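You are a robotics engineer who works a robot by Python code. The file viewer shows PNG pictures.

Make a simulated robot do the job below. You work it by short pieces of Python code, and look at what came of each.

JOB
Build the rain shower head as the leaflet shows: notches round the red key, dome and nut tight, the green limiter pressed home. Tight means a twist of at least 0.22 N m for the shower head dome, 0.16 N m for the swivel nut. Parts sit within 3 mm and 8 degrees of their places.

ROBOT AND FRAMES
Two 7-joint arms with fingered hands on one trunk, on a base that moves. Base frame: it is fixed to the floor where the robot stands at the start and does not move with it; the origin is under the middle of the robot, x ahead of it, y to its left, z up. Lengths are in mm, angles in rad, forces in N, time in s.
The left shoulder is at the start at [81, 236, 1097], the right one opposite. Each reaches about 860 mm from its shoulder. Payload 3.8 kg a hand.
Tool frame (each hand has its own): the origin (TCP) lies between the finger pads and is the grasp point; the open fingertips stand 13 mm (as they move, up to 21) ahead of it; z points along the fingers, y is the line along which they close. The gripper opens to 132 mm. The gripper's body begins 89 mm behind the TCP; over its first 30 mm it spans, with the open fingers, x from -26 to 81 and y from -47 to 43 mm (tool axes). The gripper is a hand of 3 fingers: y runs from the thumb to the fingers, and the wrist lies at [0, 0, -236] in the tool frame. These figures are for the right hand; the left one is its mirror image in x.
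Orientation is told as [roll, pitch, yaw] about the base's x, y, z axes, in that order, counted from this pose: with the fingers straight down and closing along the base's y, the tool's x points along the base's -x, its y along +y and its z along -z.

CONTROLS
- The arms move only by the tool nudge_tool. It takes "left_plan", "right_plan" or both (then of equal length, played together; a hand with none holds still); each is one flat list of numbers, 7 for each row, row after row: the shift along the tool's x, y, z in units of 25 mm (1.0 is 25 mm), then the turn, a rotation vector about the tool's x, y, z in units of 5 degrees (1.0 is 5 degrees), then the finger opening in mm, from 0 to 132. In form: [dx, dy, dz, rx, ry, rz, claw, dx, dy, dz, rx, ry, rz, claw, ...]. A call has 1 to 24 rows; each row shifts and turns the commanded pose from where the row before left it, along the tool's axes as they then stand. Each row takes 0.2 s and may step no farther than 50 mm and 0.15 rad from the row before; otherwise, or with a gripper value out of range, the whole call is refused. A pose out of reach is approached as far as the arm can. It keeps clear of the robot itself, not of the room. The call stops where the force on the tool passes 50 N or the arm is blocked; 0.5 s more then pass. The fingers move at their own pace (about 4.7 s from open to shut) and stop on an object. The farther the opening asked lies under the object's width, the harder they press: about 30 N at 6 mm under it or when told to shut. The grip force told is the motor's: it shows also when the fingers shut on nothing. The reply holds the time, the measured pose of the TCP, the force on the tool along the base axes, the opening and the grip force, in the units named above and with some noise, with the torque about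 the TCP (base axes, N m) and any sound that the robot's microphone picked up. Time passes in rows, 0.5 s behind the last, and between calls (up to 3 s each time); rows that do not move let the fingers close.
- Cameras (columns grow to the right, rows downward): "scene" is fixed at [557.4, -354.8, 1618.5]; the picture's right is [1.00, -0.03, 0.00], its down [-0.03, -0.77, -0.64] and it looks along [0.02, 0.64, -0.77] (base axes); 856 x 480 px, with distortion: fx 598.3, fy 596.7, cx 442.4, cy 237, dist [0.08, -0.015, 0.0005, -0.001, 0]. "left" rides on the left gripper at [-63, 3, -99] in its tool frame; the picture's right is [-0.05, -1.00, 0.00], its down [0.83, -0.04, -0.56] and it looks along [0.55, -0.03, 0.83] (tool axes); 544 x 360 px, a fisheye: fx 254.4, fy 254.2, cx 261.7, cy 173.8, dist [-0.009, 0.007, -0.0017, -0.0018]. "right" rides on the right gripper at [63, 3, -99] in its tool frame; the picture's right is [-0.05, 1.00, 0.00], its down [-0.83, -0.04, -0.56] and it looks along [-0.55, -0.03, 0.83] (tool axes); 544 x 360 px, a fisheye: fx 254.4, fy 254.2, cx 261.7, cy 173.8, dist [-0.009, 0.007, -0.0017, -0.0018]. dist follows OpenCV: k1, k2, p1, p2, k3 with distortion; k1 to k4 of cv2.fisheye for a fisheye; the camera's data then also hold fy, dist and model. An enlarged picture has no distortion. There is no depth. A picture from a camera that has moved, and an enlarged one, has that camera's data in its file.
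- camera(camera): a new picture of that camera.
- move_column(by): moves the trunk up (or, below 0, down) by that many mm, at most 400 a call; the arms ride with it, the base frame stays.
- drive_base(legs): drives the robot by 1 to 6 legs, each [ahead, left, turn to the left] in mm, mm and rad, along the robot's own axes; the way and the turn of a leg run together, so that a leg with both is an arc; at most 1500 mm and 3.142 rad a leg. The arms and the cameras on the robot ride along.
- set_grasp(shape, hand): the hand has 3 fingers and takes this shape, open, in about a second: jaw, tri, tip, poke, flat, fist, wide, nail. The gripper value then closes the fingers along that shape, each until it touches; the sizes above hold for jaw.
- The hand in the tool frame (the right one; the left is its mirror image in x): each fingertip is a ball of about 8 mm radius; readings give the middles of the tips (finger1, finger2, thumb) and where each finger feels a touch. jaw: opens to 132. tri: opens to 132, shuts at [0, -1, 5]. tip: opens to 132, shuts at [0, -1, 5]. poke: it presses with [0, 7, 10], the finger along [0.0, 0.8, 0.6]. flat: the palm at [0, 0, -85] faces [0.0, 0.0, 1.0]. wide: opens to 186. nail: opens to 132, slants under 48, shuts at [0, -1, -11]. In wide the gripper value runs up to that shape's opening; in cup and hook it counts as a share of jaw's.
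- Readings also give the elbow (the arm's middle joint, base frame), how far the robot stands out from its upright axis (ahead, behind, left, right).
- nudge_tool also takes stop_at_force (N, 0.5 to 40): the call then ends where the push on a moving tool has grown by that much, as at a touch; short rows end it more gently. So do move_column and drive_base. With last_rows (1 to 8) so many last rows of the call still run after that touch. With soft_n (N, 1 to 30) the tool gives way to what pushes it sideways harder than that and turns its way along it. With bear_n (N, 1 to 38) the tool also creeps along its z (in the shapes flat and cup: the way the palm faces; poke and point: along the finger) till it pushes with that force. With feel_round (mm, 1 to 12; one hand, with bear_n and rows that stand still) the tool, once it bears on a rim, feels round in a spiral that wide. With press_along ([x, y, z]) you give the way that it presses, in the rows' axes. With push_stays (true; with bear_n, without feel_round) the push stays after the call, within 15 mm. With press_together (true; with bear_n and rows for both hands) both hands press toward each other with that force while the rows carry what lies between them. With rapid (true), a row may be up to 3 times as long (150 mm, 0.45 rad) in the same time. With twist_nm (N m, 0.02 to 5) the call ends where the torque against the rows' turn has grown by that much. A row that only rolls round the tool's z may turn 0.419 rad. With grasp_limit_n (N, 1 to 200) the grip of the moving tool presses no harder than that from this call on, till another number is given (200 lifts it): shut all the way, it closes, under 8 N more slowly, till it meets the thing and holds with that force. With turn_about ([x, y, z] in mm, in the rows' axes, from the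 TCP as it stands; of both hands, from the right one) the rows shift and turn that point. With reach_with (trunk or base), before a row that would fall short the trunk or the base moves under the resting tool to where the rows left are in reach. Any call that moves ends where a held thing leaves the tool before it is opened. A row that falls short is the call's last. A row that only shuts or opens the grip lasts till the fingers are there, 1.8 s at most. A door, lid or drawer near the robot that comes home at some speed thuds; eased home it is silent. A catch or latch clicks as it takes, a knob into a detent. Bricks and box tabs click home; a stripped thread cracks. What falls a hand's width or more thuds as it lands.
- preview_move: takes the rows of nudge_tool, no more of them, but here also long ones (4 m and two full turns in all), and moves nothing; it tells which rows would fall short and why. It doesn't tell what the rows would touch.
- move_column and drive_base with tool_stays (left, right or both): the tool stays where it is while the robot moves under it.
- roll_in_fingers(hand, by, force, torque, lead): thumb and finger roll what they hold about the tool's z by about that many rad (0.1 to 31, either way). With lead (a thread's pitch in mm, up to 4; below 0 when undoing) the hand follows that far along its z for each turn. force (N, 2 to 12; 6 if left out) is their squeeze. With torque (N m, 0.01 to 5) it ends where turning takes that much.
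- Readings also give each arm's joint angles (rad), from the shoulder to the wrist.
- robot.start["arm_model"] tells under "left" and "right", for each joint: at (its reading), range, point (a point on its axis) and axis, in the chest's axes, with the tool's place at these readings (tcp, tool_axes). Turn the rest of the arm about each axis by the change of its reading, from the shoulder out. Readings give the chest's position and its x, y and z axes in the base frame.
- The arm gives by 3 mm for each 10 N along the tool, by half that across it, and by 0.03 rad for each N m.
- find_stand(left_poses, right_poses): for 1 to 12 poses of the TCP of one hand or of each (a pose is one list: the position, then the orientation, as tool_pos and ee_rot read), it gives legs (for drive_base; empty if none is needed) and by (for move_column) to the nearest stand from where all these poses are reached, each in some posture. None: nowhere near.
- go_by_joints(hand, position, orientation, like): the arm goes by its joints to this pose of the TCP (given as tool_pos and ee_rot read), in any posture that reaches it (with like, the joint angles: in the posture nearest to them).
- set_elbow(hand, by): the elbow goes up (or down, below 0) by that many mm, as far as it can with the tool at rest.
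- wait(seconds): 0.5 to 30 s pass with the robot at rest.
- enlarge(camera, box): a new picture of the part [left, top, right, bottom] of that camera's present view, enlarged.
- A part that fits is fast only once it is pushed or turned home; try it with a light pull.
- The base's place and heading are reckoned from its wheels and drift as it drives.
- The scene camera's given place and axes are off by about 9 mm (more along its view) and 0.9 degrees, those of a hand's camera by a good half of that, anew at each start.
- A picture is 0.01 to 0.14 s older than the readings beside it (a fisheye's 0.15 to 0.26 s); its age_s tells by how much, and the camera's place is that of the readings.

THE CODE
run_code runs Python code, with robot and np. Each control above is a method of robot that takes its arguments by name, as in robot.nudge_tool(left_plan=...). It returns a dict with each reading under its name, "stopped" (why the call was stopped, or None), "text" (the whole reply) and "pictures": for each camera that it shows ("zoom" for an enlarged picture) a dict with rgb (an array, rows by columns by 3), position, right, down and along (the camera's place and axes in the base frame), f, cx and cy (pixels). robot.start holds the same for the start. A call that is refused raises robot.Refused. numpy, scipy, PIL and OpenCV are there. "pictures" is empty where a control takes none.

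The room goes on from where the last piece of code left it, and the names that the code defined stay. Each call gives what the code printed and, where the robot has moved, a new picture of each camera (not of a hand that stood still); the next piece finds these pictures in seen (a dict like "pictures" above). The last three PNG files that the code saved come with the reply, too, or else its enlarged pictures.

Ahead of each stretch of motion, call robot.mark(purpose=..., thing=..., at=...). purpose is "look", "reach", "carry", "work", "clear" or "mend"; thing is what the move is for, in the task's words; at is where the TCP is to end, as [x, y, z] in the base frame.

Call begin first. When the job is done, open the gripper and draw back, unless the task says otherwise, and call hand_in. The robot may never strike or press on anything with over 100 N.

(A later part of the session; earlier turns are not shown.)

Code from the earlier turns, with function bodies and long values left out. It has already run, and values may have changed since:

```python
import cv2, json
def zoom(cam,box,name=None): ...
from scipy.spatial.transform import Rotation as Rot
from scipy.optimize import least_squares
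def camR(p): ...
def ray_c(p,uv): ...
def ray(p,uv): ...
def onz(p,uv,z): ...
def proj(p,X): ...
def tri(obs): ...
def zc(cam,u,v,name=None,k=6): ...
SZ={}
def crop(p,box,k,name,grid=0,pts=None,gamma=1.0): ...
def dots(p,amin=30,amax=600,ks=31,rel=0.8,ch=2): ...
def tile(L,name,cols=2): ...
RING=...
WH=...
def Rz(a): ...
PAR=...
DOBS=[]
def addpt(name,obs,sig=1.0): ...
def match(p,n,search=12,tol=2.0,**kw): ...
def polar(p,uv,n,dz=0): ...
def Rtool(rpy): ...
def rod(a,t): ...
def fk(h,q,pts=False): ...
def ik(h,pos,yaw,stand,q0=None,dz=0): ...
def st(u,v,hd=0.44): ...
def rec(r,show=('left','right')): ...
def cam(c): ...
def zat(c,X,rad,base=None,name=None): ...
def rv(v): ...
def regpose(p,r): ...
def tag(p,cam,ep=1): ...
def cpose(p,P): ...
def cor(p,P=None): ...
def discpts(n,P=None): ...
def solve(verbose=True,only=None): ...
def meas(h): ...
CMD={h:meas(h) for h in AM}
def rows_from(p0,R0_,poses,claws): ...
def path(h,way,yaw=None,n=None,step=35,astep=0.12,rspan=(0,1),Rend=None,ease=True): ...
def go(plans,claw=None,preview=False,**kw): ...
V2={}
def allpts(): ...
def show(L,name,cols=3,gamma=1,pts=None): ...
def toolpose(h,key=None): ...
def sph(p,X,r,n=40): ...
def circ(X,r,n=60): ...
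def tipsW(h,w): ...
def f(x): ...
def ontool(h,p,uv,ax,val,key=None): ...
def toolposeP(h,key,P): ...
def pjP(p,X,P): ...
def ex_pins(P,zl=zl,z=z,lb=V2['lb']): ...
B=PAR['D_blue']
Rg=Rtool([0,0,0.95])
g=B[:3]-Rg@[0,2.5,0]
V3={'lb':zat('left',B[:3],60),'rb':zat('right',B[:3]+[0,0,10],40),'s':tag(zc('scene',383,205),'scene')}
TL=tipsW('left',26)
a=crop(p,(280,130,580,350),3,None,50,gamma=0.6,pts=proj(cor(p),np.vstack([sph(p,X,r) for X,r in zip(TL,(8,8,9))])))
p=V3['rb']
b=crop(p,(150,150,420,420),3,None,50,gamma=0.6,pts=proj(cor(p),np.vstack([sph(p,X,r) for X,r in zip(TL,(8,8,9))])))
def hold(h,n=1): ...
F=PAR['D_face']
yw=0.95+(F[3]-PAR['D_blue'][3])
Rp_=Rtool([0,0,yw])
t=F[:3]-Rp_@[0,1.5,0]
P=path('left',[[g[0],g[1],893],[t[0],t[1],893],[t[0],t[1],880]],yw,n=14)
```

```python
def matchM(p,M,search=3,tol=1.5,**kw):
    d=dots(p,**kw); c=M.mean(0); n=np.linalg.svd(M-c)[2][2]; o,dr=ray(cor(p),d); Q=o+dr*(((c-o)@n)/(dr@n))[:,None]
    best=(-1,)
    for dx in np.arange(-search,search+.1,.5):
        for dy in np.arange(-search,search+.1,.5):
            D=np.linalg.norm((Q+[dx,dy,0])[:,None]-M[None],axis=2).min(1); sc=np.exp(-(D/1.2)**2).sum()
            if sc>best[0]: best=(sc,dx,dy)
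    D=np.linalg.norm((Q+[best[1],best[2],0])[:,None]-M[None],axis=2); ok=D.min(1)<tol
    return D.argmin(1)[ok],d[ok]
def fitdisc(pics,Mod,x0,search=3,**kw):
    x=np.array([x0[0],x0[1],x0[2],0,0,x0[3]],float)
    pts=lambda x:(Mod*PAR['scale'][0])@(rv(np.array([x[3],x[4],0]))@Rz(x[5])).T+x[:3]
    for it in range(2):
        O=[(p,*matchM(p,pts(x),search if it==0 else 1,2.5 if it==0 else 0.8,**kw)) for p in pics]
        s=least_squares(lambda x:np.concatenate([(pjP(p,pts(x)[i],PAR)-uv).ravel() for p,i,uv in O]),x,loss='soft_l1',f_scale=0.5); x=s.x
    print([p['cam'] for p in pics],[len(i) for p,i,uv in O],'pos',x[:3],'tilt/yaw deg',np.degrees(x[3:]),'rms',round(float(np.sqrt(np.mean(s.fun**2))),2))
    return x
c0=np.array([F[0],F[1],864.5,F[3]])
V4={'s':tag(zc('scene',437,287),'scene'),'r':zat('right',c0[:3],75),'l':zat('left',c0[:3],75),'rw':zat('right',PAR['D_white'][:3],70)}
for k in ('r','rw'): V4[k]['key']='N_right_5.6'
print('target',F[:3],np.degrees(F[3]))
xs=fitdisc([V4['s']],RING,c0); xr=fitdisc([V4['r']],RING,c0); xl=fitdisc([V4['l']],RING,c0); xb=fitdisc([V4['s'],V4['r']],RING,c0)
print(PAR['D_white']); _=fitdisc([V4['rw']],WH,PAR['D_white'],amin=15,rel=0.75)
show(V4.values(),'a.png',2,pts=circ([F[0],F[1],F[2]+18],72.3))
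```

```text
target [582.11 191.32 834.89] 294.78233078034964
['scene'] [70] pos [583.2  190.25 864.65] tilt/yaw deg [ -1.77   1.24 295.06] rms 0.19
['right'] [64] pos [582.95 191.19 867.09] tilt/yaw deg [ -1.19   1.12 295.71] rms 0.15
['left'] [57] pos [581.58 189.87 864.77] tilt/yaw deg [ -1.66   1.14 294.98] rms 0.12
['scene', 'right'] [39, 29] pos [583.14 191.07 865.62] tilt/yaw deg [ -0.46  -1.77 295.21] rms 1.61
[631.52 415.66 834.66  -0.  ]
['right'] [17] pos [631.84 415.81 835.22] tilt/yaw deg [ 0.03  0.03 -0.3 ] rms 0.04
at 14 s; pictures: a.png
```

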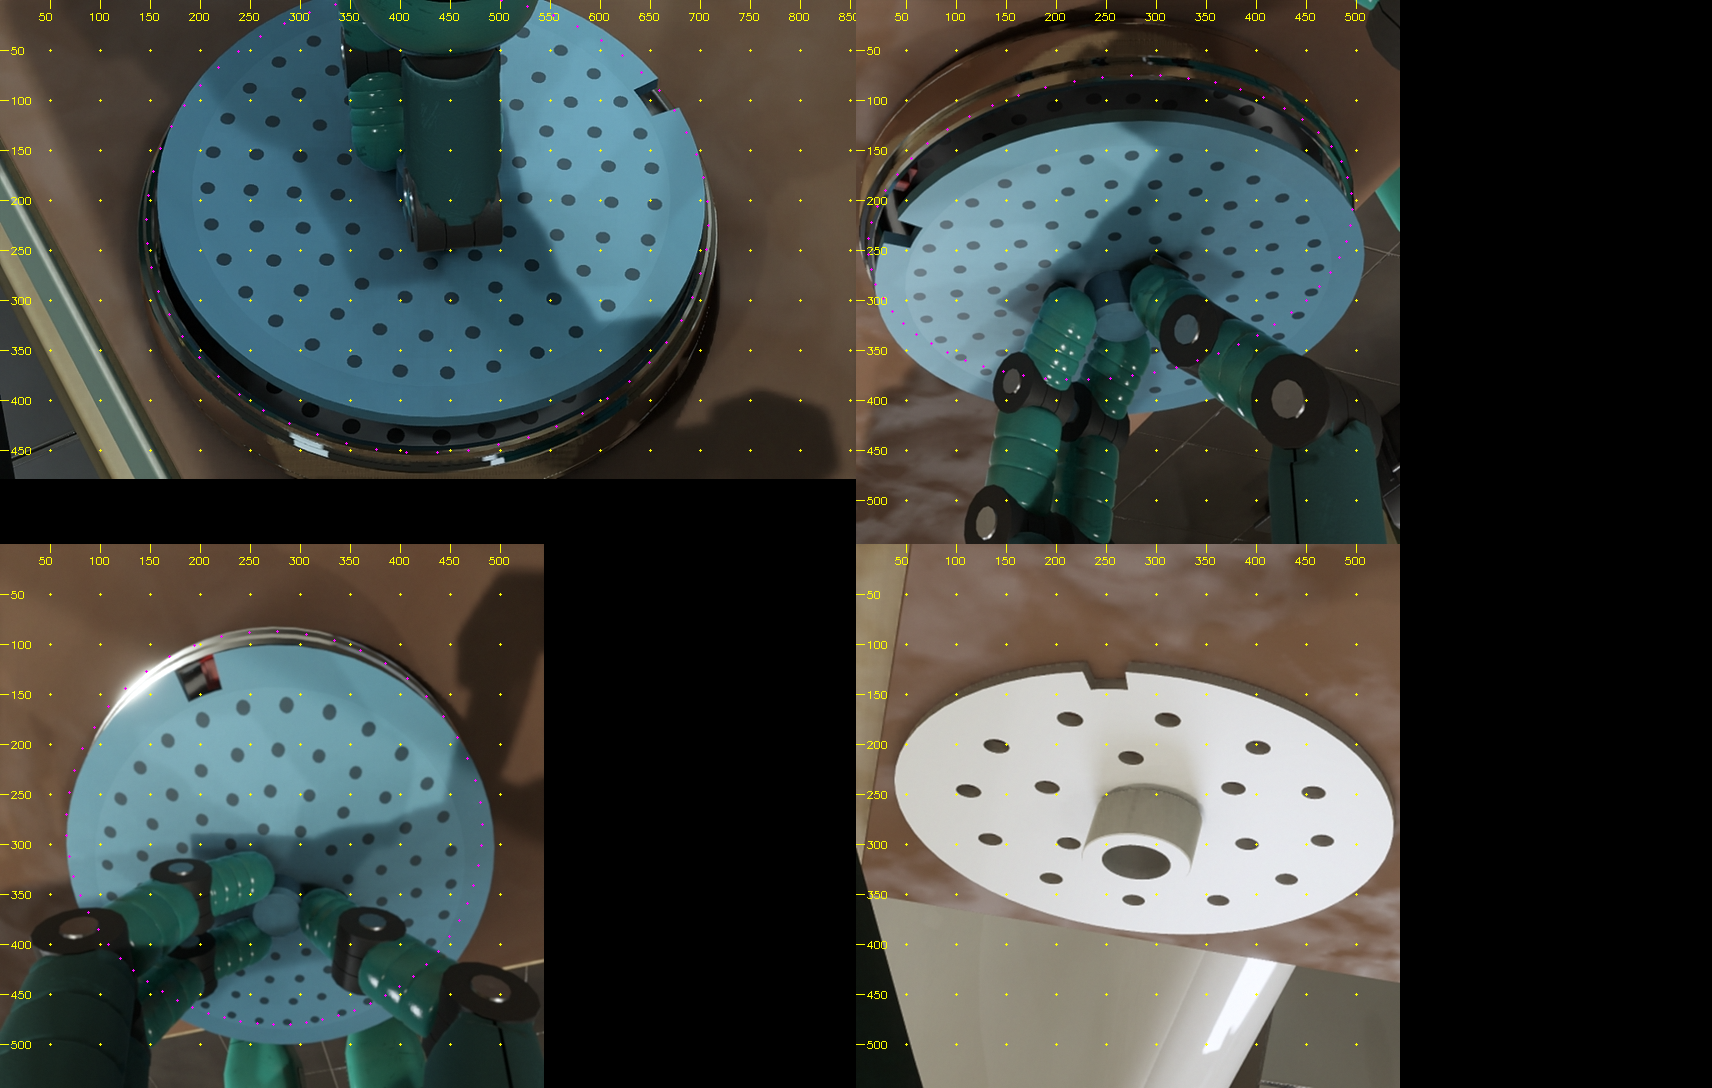

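```python
for i in range(2):
    V4={'s':tag(zc('scene',437,287),'scene'),'r':zat('right',c0[:3],75),'l':zat('left',c0[:3],75),'rw':zat('right',PAR['D_white'][:3],70)}
    for k in ('r','rw'): V4[k]['key']='N_right_5.6'
    print([(p['age_s'],p['position']) for p in V4.values()])
    xs=fitdisc([V4['s']],RING,c0); xr=fitdisc([V4['r']],RING,c0); xl=fitdisc([V4['l']],RING,c0)
    _=fitdisc([V4['rw']],WH,PAR['D_white'],amin=15,rel=0.75)
_=fitdisc([V2['rw']],WH,PAR['D_white'],amin=15,rel=0.75)
_=fitdisc([V2['rf']],RING,PAR['D_face'],rel=0.7)
print(V2['rw']['position'],V2['rw']['right']*1000,V4['rw']['right']*1000)
def rewarp(src,dst):
    k=dst['f']/src['f']; M=np.array([[k,0,dst['cx']-k*src['cx']],[0,k,dst['cy']-k*src['cy']]]); return cv2.warpAffine(src['rgb'],M,dst['rgb'].shape[1::-1],flags=cv2.INTER_CUBIC)
rd=zat('right',PAR['P_dome'],28)
def anag(a,b):
    ga,gb=[(255*(cv2.cvtColor(x,cv2.COLOR_RGB2GRAY)/255.)**.6).astype(np.uint8) for x in (a,b)]; return cv2.resize(np.dstack([ga,gb,gb]),None,fx=1.5,fy=1.5)
tile([anag(rewarp(V2['rf'],V4['r']),V4['r']['rgb']),anag(rewarp(V2['rd'],rd),rd['rgb'])],'a.png')
```

```text
[(0.022, array([ 557.4, -354.8, 1618.5])), (0.197, array([ 815.5,   57.3, 1043.7])), (0.256, array([644.5, 196.5, 978. ])), (0.197, array([ 815.5,   57.3, 1043.7]))]
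['scene'] [70] pos [583.2  190.25 864.65] tilt/yaw deg [ -1.77   1.24 295.06] rms 0.19
['right'] [62] pos [582.96 191.19 867.1 ] tilt/yaw deg [ -1.19   1.11 295.7 ] rms 0.11
['left'] [57] pos [581.58 189.87 864.77] tilt/yaw deg [ -1.66   1.14 294.98] rms 0.12
['right'] [17] pos [631.84 415.8  835.22] tilt/yaw deg [ 0.03  0.03 -0.3 ] rms 0.04
[(0.022, array([ 557.4, -354.8, 1618.5])), (0.197, array([ 815.5,   57.3, 1043.7])), (0.256, array([644.5, 196.5, 978. ])), (0.197, array([ 815.5,   57.3, 1043.7]))]
['scene'] [70] pos [583.2  190.25 864.65] tilt/yaw deg [ -1.77   1.24 295.06] rms 0.19
['right'] [63] pos [582.96 191.18 867.1 ] tilt/yaw deg [ -1.19   1.11 295.71] rms 0.17
['left'] [57] pos [581.58 189.87 864.77] tilt/yaw deg [ -1.66   1.14 294.98] rms 0.12
['right'] [17] pos [631.84 415.81 835.21] tilt/yaw deg [ 0.03  0.03 -0.3 ] rms 0.04
['right'] [17] pos [631.5  415.7  834.64] tilt/yaw deg [-0.    0.02 -0.23] rms 0.05
['right'] [79] pos [582.14 191.32 834.92] tilt/yaw deg [ -0.01   0.01 294.77] rms 0.09
[ 816.1   57.3 1043.8] [-677.8 -735.2    4.8] [-680.9 -732.4    4.9]
at 14 s; pictures: a.png
```

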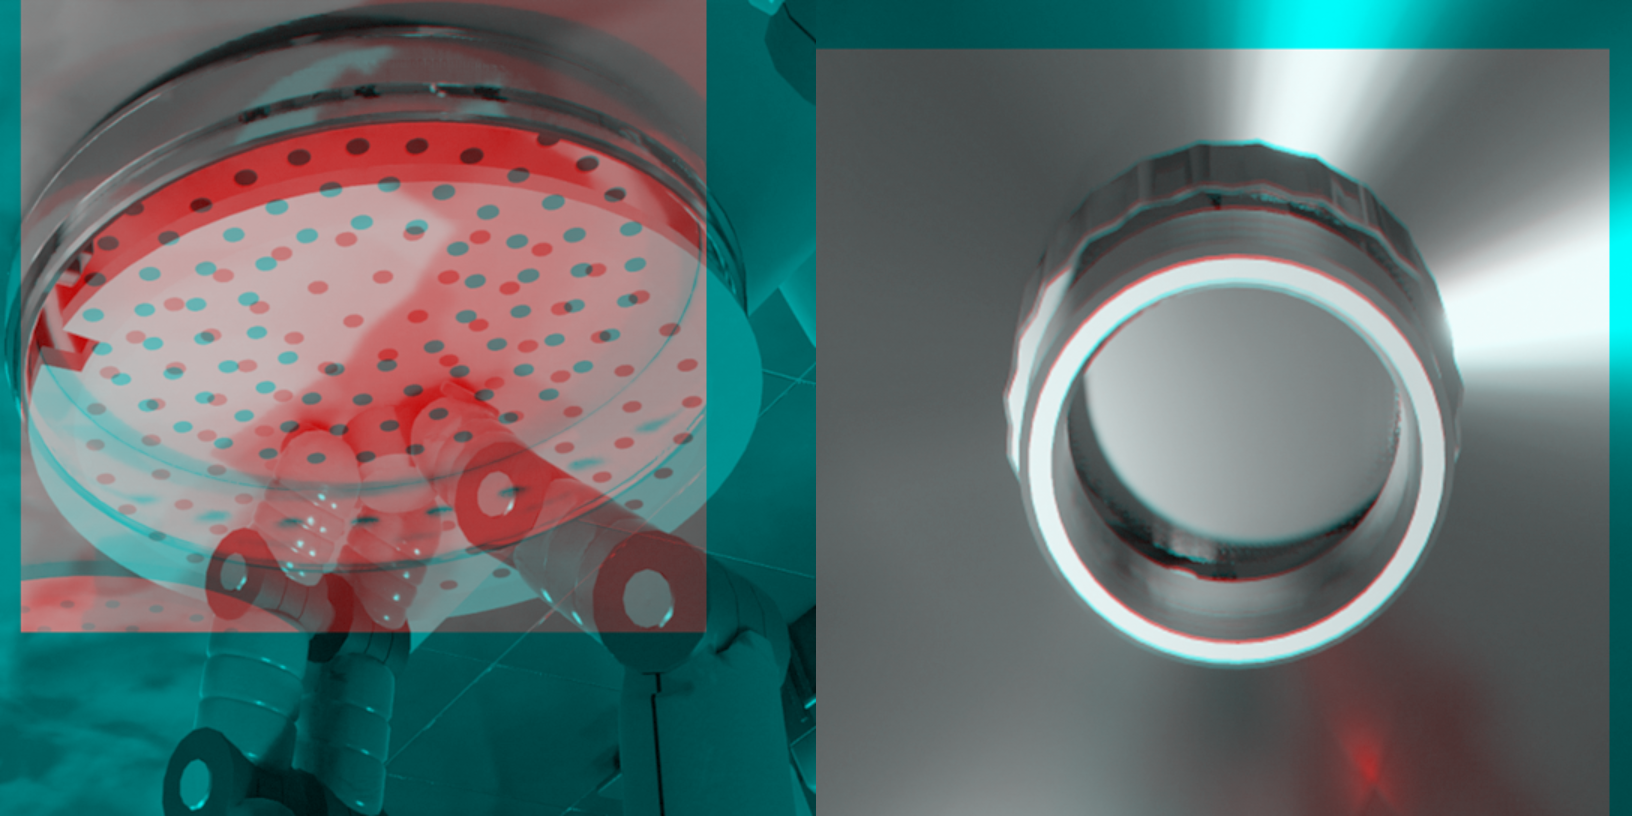

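```python
def lerp(h,p1,R1,n,tail=0):
    p0,Ra=CMD[h]; w=Rot.from_matrix(R1@Ra.T).as_rotvec(); t=np.arange(1,n+1)/n; u=3*t**2-2*t**3
    return [(p0+(p1-p0)*ui,rv(w*ui)@Ra) for ui in u]+[(np.array(p1,float),R1)]*tail
def carry_to(h,x,target,yaw):
    """commanded pose that brings the held thing from pose x (pos,tilt,yaw) to target, level"""
    Q=Rz(yaw)@(rv(np.array([x[3],x[4],0]))@Rz(x[5])).T; p,R=CMD[h]
    return np.array(target)+Q@(p-x[:3]),Q@R
x=xs.copy(); x[:2]=[583.1,190.4]; x[3:]=(xs[3:]+xl[3:])/2
p1,R1=carry_to('left',x,[F[0],F[1],858],F[3])
r=go({'left':lerp('left',p1,R1,3,1)},stop_at_force=2.5)
c0[2]=858
def look3(c0,Mod,**kw):
    V={'s':tag(zc('scene',437,287),'scene'),'r':zat('right',c0[:3],75),'l':zat('left',c0[:3],75)}; V['r']['key']='N_right_5.6'
    print('target',F[:3],np.degrees(c0[3]))
    return V,[fitdisc([V[k]],Mod,c0,**kw) for k in 'srl']
V5,(xs,xr,xl)=look3(c0,RING)
show(V5.values(),'a.png',2,pts=circ([F[0],F[1],F[2]+18],72.3))
```

```text
t 14.6 stopped: None
  left pos [581.3, 191.7, 873.5] rot [0.028, -0.02, 0.072] F [1.4, -0.2, 0.5] T [-0.02, 0.03, -0.03] w 8.4 gf 11.5
    tips [[-12.0, 11.2, 4.6], [12.1, 10.6, 5.4], [-0.1, -13.4, 4.8]] q [1.888, 0.506, -1.19, 1.733, -1.649, 1.688, -0.283]
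  extra {'left_touch': [[-7.6, 7.2, 5.0], [7.1, 8.3, 5.2], [0.0, -6.4, 3.7]], "left joints allow a turn about the tool's z of": [2.618, -3.316]}
    err [0.39 1.41 0.2 ] [-0.41  3.01 -0.95]
target [582.11 191.32 834.89] 294.78233078034964
['scene'] [70] pos [582.67 191.79 859.2 ] tilt/yaw deg [  0.16   0.07 294.5 ] rms 0.23
['right'] [63] pos [582.31 192.19 859.85] tilt/yaw deg [ -0.18   0.08 294.92] rms 0.2
['left'] [56] pos [582.12 191.7  860.07] tilt/yaw deg [  0.25   0.04 294.53] rms 0.14
at 15 s; pictures: scene, left, a.png
```

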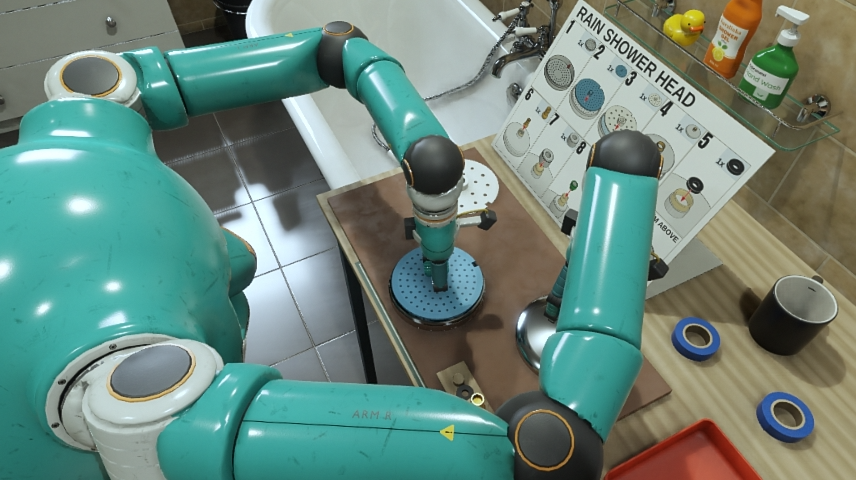

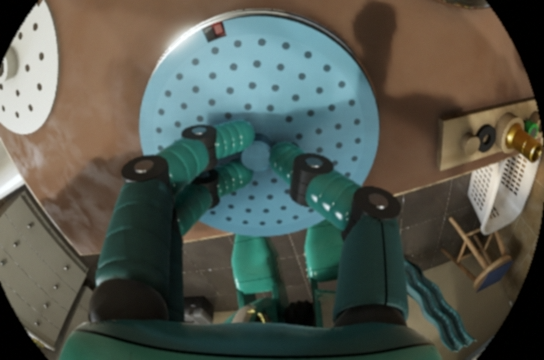

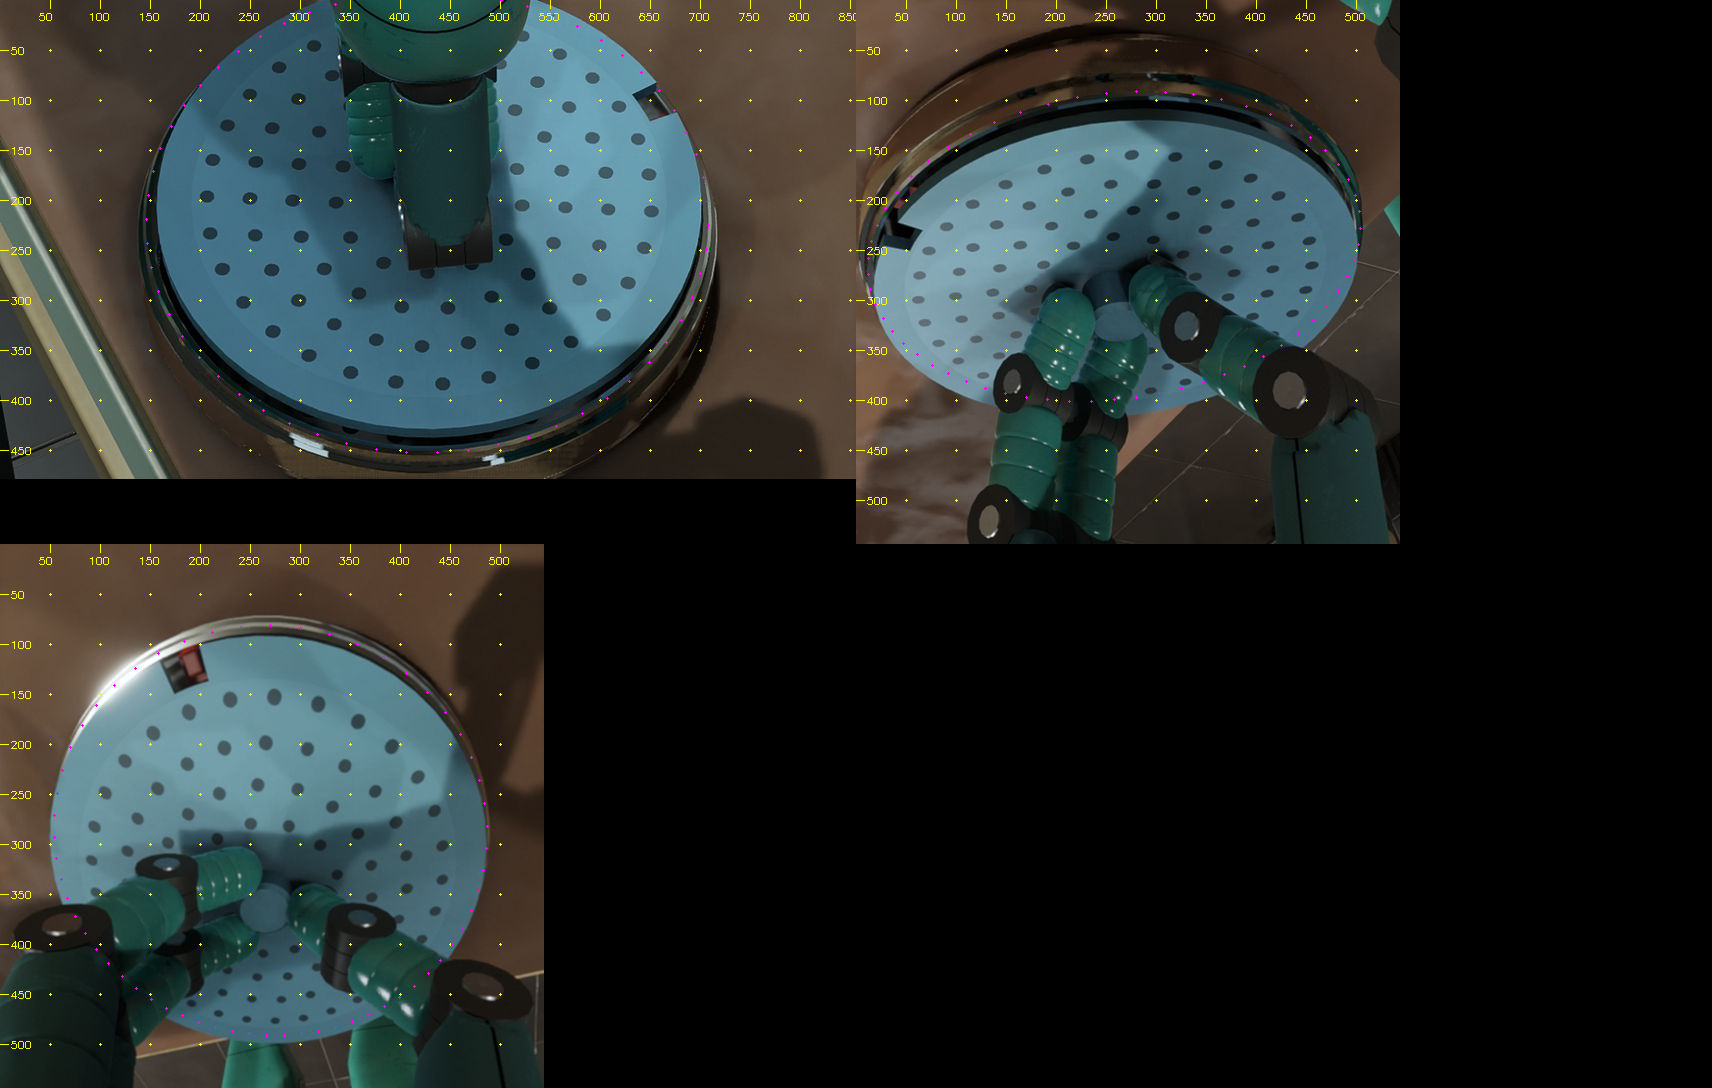

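```python
x=xs.copy(); x[:3]=[582.5,191.75,859.3]; x[3:5]=np.radians([0.1,0.05])
p1,R1=carry_to('left',x,[F[0],F[1],857],F[3])
P=[(p1-[0,0,d],R1) for d in (0,2,4,6,8,10,12,14,16,17.5,18.5,19.5,20.5)]
r=go({'left':P},stop_at_force=3)
c0[2]=r['left_tool_pos'][2]-14.3
V5,(xs,xr,xl)=look3(c0,RING)
show(V5.values(),'a.png',2,pts=circ([F[0],F[1],F[2]+18],72.3))
```

```text
t 17.6 stopped: stopped in row 13 (left hand): the force on the tool changed by as much as was asked; the commanded pose now lies on the row's line, as far along as the tool got
  left pos [581.5, 189.5, 853.4] rot [0.028, -0.018, 0.079] F [0.5, 0.3, 0.8] T [0.0, 0.01, -0.01] w 8.5 gf 12.2
    tips [[-12.0, 11.2, 4.6], [12.1, 10.6, 5.4], [-0.1, -13.4, 4.8]] q [1.859, 0.497, -1.216, 1.73, -1.684, 1.662, -0.276]
  extra {'left_touch': [[-6.6, 8.1, 5.7], [6.8, 8.2, 5.2], [0.3, -8.2, 5.4]], "left joints allow a turn about the tool's z of": [2.618, -3.316], 'stopped in row 13 (left hand)': "the force on the tool changed by as much as was asked; the commanded pose now lies on the row's line, as far along as the tool got"}
    err [ 0.98 -0.38  2.9 ] [1.16 5.88 1.15]
target [582.11 191.32 834.89] 294.78233078034964
['scene'] [62] pos [582.52 190.82 838.95] tilt/yaw deg [ -0.06   0.06 295.02] rms 0.11
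['right'] [54] pos [582.52 191.25 839.41] tilt/yaw deg [  0.03  -0.   294.95] rms 0.22
['left'] [57] pos [581.73 190.98 839.41] tilt/yaw deg [  0.09   0.03 294.98] rms 0.16
at 18 s; pictures: scene, left, a.png
```

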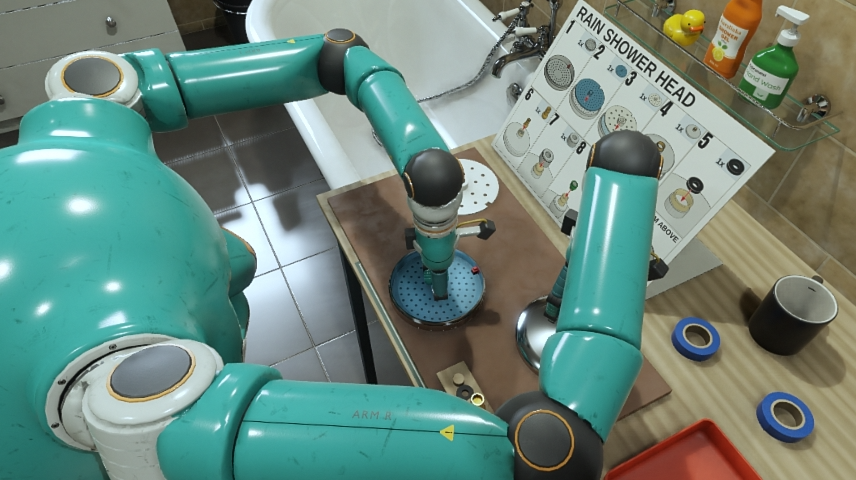

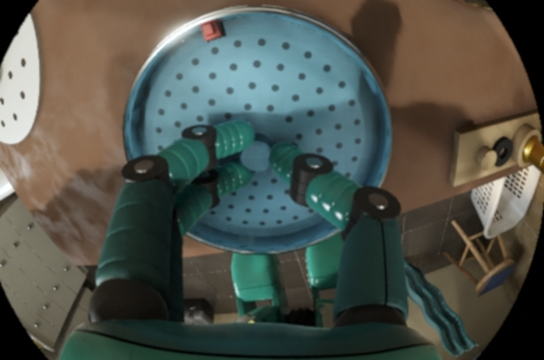

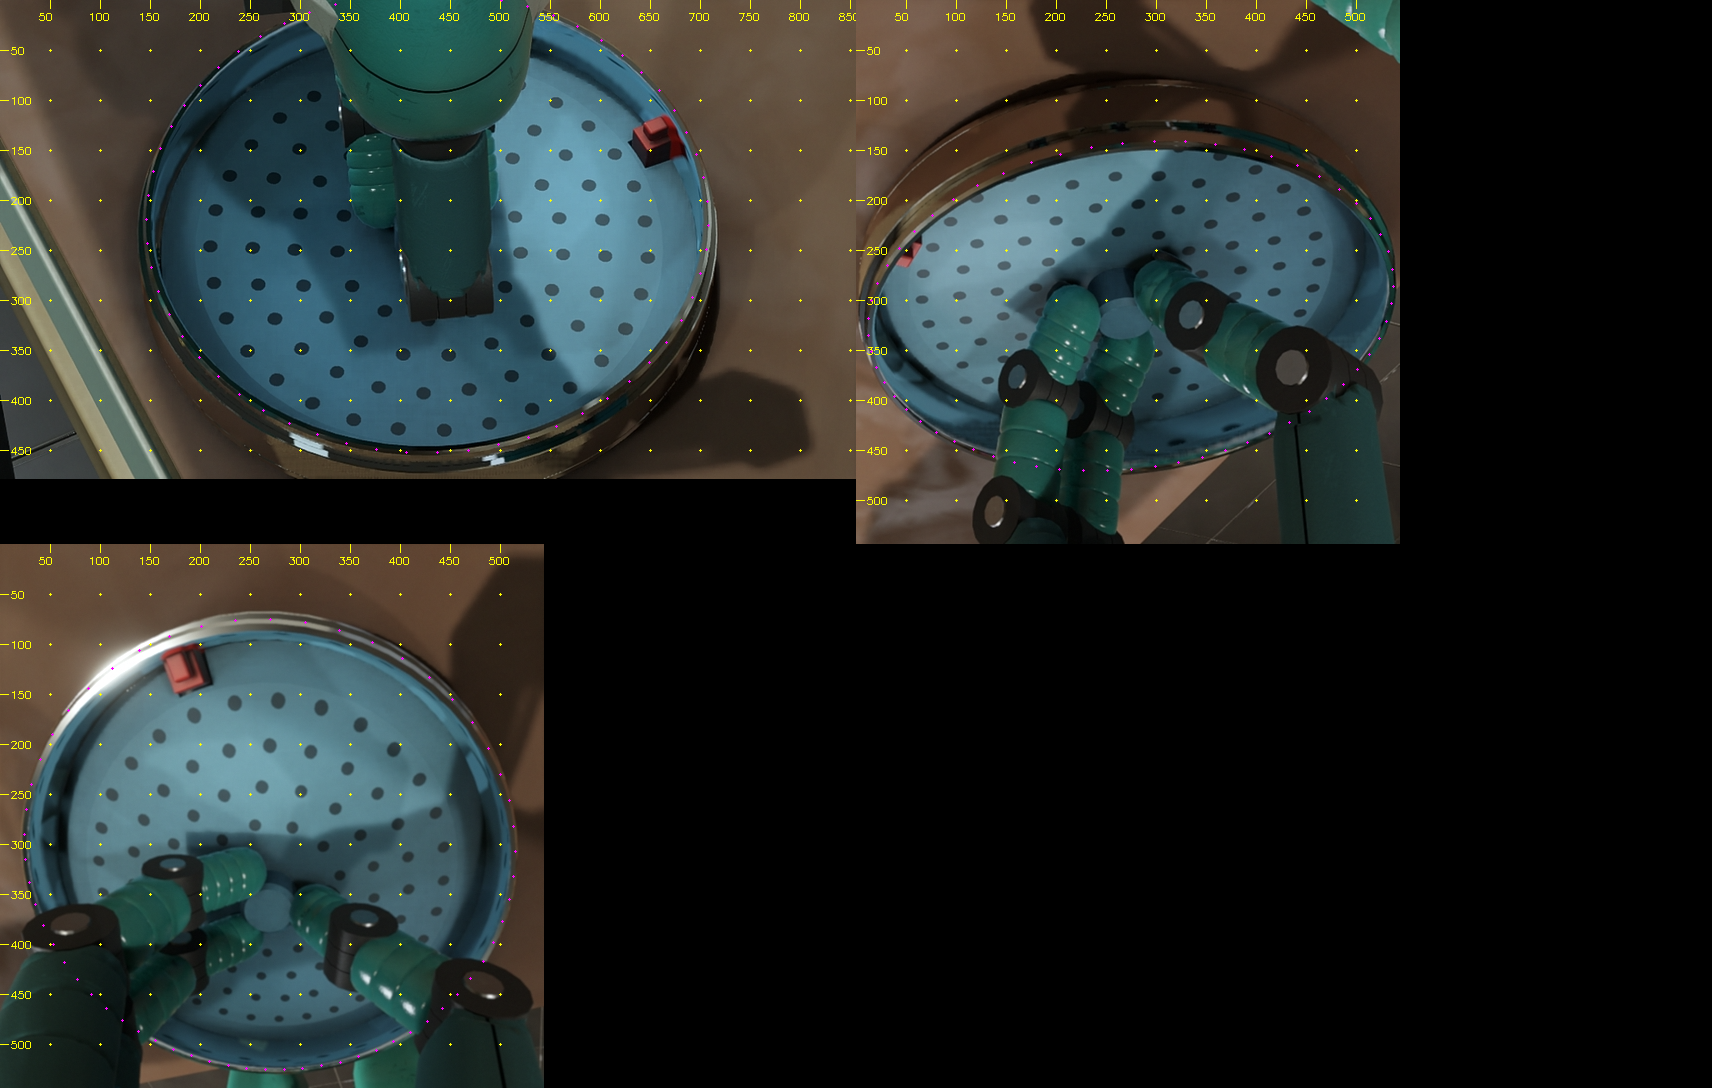

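```python
CMD['left']=(np.array([p1[0],p1[1],852.9]),R1)
def path(h,way,yaw=None,n=None,rspan=(0,1),Rend=None,rad=20,tail=0):
    p0,Ra=CMD[h]; W=[p0]+[np.array(w,float) for w in way]
    for it in range(3 if len(W)>2 else 0):
        N=[W[0]]
        for i in range(1,len(W)-1):
            for j in (i-1,i+1):
                d=W[j]-W[i]; L=np.linalg.norm(d); N.append(W[i]+d*min(0.3,rad/max(L,1e-6)))
        W=N+[W[-1]]
    W=np.array(W); s=np.r_[0,np.cumsum(np.linalg.norm(np.diff(W,axis=0),axis=1))]
    Rb=Rend if Rend is not None else (Ra if yaw is None else Rtool([0,0,yaw])); w=Rot.from_matrix(Rb@Ra.T).as_rotvec()
    t=np.arange(1,n+1)/n; sm=lambda t:3*t**2-2*t**3
    tr=np.clip((t-rspan[0])/(rspan[1]-rspan[0]),0,1); tr=0.6*tr+0.4*sm(tr)
    P=[(np.array([np.interp(ui*s[-1],s,W[:,j]) for j in range(3)]),rv(w*ti)@Ra) for ui,ti in zip(sm(t),tr)]
    return P+[P[-1]]*tail
def mark(purpose,thing,at): robot.mark(purpose=purpose,thing=thing,at=[round(float(v),1) for v in at])
W=PAR['D_white']; print('hub top',[ (dz,onz(cor(SZ['white']),(428.5,198),W[2]+dz)[:2]-W[:2]) for dz in (12,13,14)])
mark('clear','blue nozzle disc',CMD['left'][0]+[0,0,2])
r=go({'left':[(CMD['left'][0]+[0,0,d],R1) for d in (0,0,2)]},{'left':24})
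Rg=Rtool([0,0,-0.15]); g=W[:3]-Rg@[0,0.8,0]
mark('reach','white diffuser disc',[g[0],g[1],850.3])
P=path('left',[[p1[0],p1[1],895],[g[0],g[1],895],[g[0],g[1],850.3]],-0.15,n=14,rspan=(0.15,0.8),tail=1)
r=go({'left':P},{'left':41})
V6={'s':tag(zc('scene',437,287),'scene'),'r':zat('right',F[:3],75),'l':zat('left',W[:3],70)}; V6['r']['key']='N_right_5.6'
xb=fitdisc([V6['s']],RING,c0); _=fitdisc([V6['r']],RING,c0); print(W); _=fitdisc([V6['l']],WH,W,amin=50,amax=900,ks=41,rel=0.7)
```

```text
hub top [(12, array([0.08, 1.29])), (13, array([-0. ,  0.3])), (14, array([-0.09, -0.69]))]
t 19.6 stopped: None
  left pos [582.3, 189.4, 857.1] rot [0.028, -0.018, 0.079] F [0.0, -0.1, -0.2] T [0.01, 0.05, 0.01] w 24.3 gf 0.1
    tips [[-11.6, 20.2, 6.2], [11.9, 19.6, 5.3], [0.1, -22.9, 5.0]] q [1.862, 0.497, -1.215, 1.731, -1.679, 1.665, -0.274]
  extra {"left joints allow a turn about the tool's z of": [2.618, -3.316]}
    err [ 1.78 -0.48  2.2 ] [1.16 5.88 1.15]
t 22.7 stopped: None
  left pos [631.0, 414.0, 851.9] rot [0.002, 0.002, -0.152] F [0.3, 0.3, 1.0] T [-0.03, -0.01, 0.02] w 38.5 gf 0.1
    tips [[-11.8, 27.8, 5.2], [11.9, 28.0, 5.9], [0.4, -30.3, 4.9]] q [1.733, 0.892, -1.138, 1.529, -1.648, 1.618, -1.114]
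  extra {"left joints allow a turn about the tool's z of": [1.745, -4.189]}
    err [-0.4  -0.87  1.6 ] [ 2.28  1.68 -2.  ]
['scene'] [88] pos [582.58 191.11 838.98] tilt/yaw deg [ -0.06   0.07 295.02] rms 0.1
['right'] [81] pos [582.63 191.45 839.14] tilt/yaw deg [  0.03   0.04 294.92] rms 0.16
[631.52 415.66 834.66  -0.  ]
['left'] [12] pos [630.5  414.98 833.62] tilt/yaw deg [ 0.15  0.01 -0.26] rms 0.09
at 23 s; pictures: scene, left, 136_zoom.png, 138_zoom.png, 140_zoom.png
```

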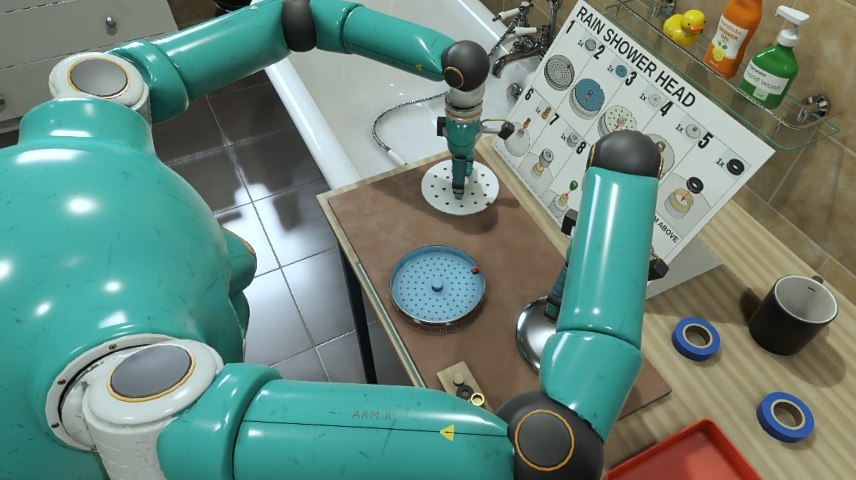

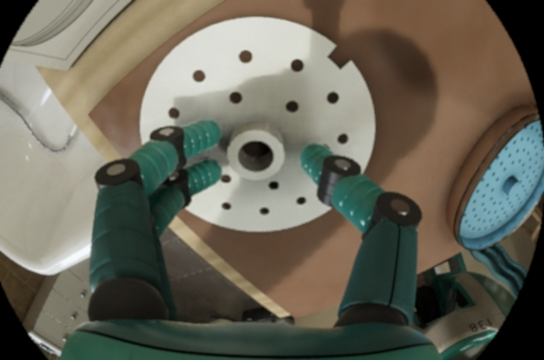

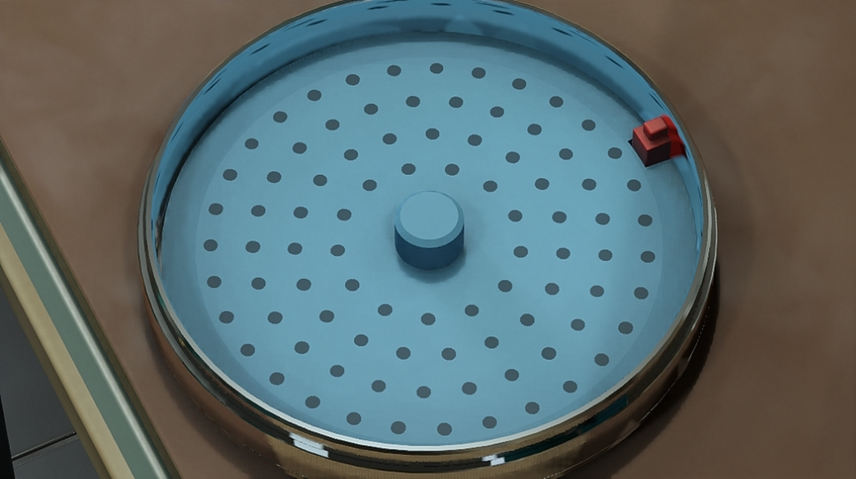

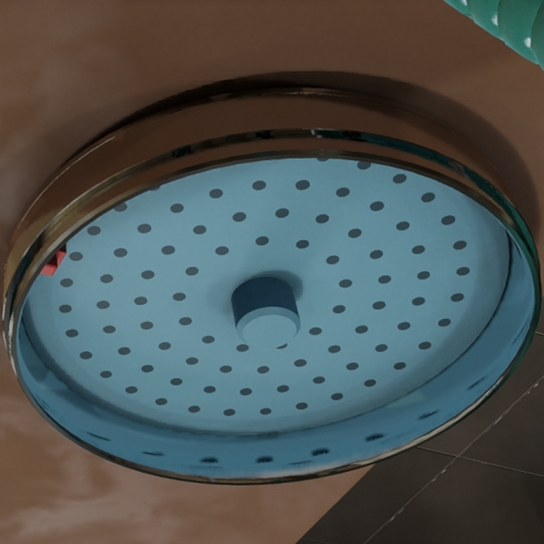

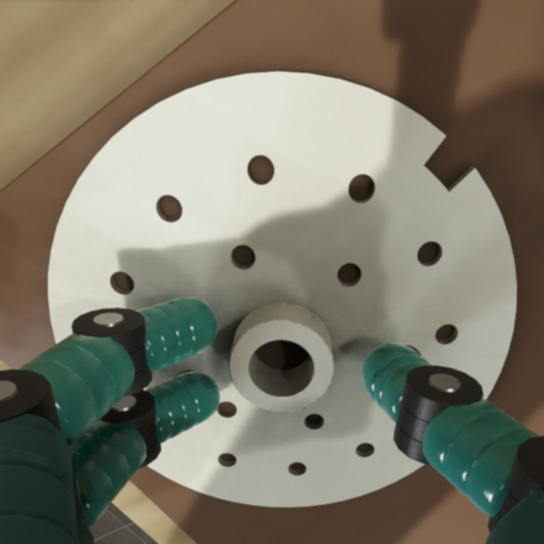

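```python
CMD['left']=(CMD['left'][0]+[0,-0.5,1.3],CMD['left'][1])
pg=CMD['left'][0]+[0,0.3,-2.4]
r=go({'left':[(pg,Rg)]*3},{'left':[41,41,0]},grasp_limit_n=14)
V6['l']=zat('left',W[:3],70); xl=fitdisc([V6['l']],WH,W,amin=50,amax=900,ks=41,rel=0.7)
o,R=toolpose('left'); print('in tool',R.T@(xl[:3]-o))
print('knob r',np.linalg.norm(np.diff(onz(cor(SZ['blue']),[(395,204),(459.5,204)],B[2]+10.7),axis=0))/2,'bore r',np.linalg.norm(np.diff(onz(cor(SZ['white']),[(397,198),(460,198)],W[2]+13.3),axis=0))/2)
```

```text
t 24.6 stopped: None
  left pos [630.3, 414.4, 850.8] rot [0.002, 0.002, -0.152] F [0.0, -0.4, 1.5] T [-0.01, 0.0, 0.0] w 20.6 gf 13.2
    tips [[-12.5, 18.0, 4.6], [11.9, 18.2, 4.5], [-0.5, -18.6, 4.3]] q [1.73, 0.89, -1.14, 1.529, -1.651, 1.614, -1.115]
  extra {'left_mean force': [-0.06, 0.13, 1.8], 'left_touch': [[-8.5, 13.9, 6.3], [9.0, 14.9, 5.5], [-0.3, -14.0, 5.4]], 'right_mean force': [-0.02, 0.06, 0.05], "left joints allow a turn about the tool's z of": [1.745, -4.189]}
    err [-1.1  -0.27  1.6 ] [ 2.28  1.68 -2.  ]
['left'] [11] pos [630.03 415.1  836.02] tilt/yaw deg [ 0.12  0.07 -0.3 ] rms 0.08
in tool [ 0.71  0.68 14.15]
knob r 9.25939269360765 bore r 9.41200459544153
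at 25 s; pictures: scene, left, 144_zoom.png
```

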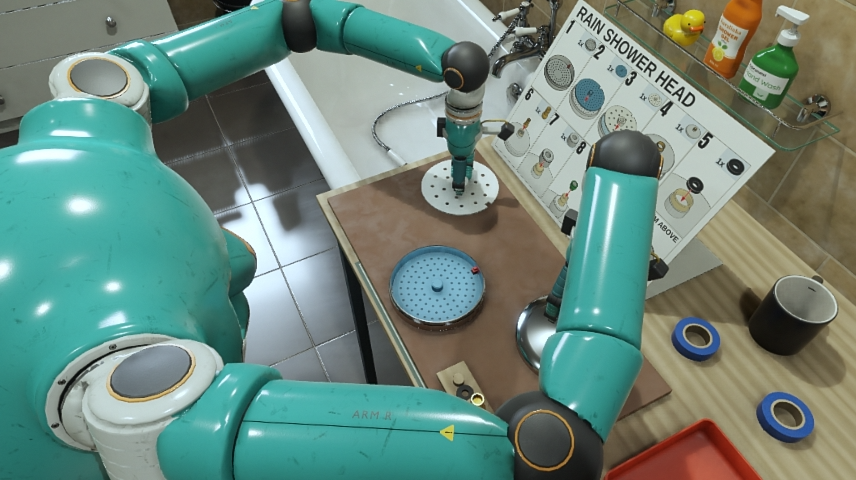

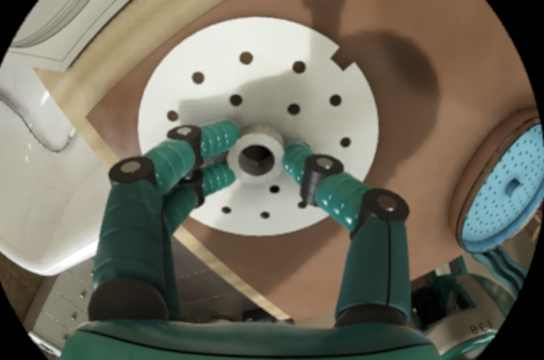

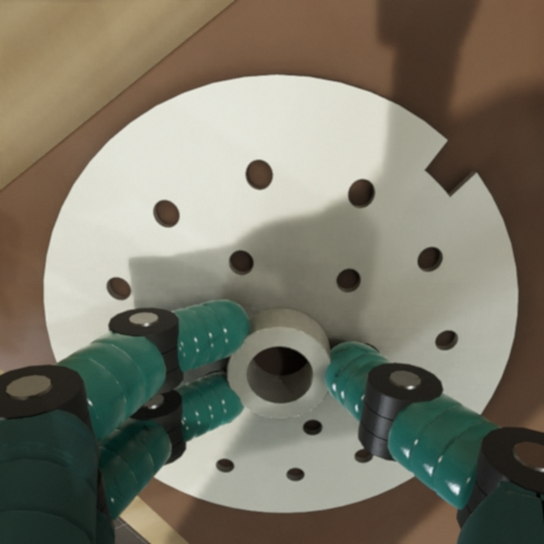

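```python
wph=F[3]+np.radians(135)-2*np.pi; yw=-0.15+wph-xl[5]; Rp_=Rtool([0,0,yw]); TW=np.array([582.4,191.25]); t=np.r_[TW,0]-Rp_@[0.5,0.7,0]
mark('carry','white diffuser disc',[t[0],t[1],857])
P=path('left',[[pg[0],pg[1],893],[t[0],t[1],893],[t[0],t[1],875.5]],yw,n=15,rspan=(0.12,0.9),tail=1)
r=go({'left':P})
c0=np.array([TW[0],TW[1],r['left_tool_pos'][2]-14.3,wph]); WK=dict(amin=25,amax=900,ks=41,rel=0.7)
V7,(xs,xr,xl)=look3(c0,WH,**WK)
xj=fitdisc([V7['s'],V7['r']],WH,np.r_[xs[:3],xs[5]],**WK)
show(V7.values(),'a.png',2,pts=circ([F[0],F[1],F[2]+18],72.3))
```

```text
t 27.9 stopped: None
  left pos [583.4, 191.9, 875.4] rot [0.002, 0.002, 1.073] F [0.2, 0.6, -0.5] T [0.04, 0.01, -0.02] w 20.6 gf 14.3
    tips [[-12.5, 18.0, 4.6], [11.9, 18.2, 4.5], [-0.5, -18.6, 4.3]] q [1.866, 0.51, -1.159, 1.712, -1.635, 1.695, 0.689]
  extra {'left_touch': [[-8.5, 14.0, 4.8], [8.7, 14.9, 5.3], [-0.2, -13.2, 5.6]], "left joints allow a turn about the tool's z of": [3.665, -2.269]}
    err [ 0.15  0.54 -0.1 ] [-0.8   2.71 -0.25]
target [582.11 191.32 834.89] 69.78233078034964
['scene'] [9] pos [583.02 190.81 861.38] tilt/yaw deg [-0.05  0.02 70.22] rms 0.06
['right'] [14] pos [583.41 191.61 863.7 ] tilt/yaw deg [ 0.03 -0.04 70.18] rms 0.06
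['left'] [11] pos [582.58 191.08 861.45] tilt/yaw deg [-0.03  0.07 70.17] rms 0.1
['scene', 'right'] [0, 14] pos [583.41 191.61 863.7 ] tilt/yaw deg [ 0.03 -0.04 70.18] rms 0.06
at 28 s; pictures: scene, left, a.png
```

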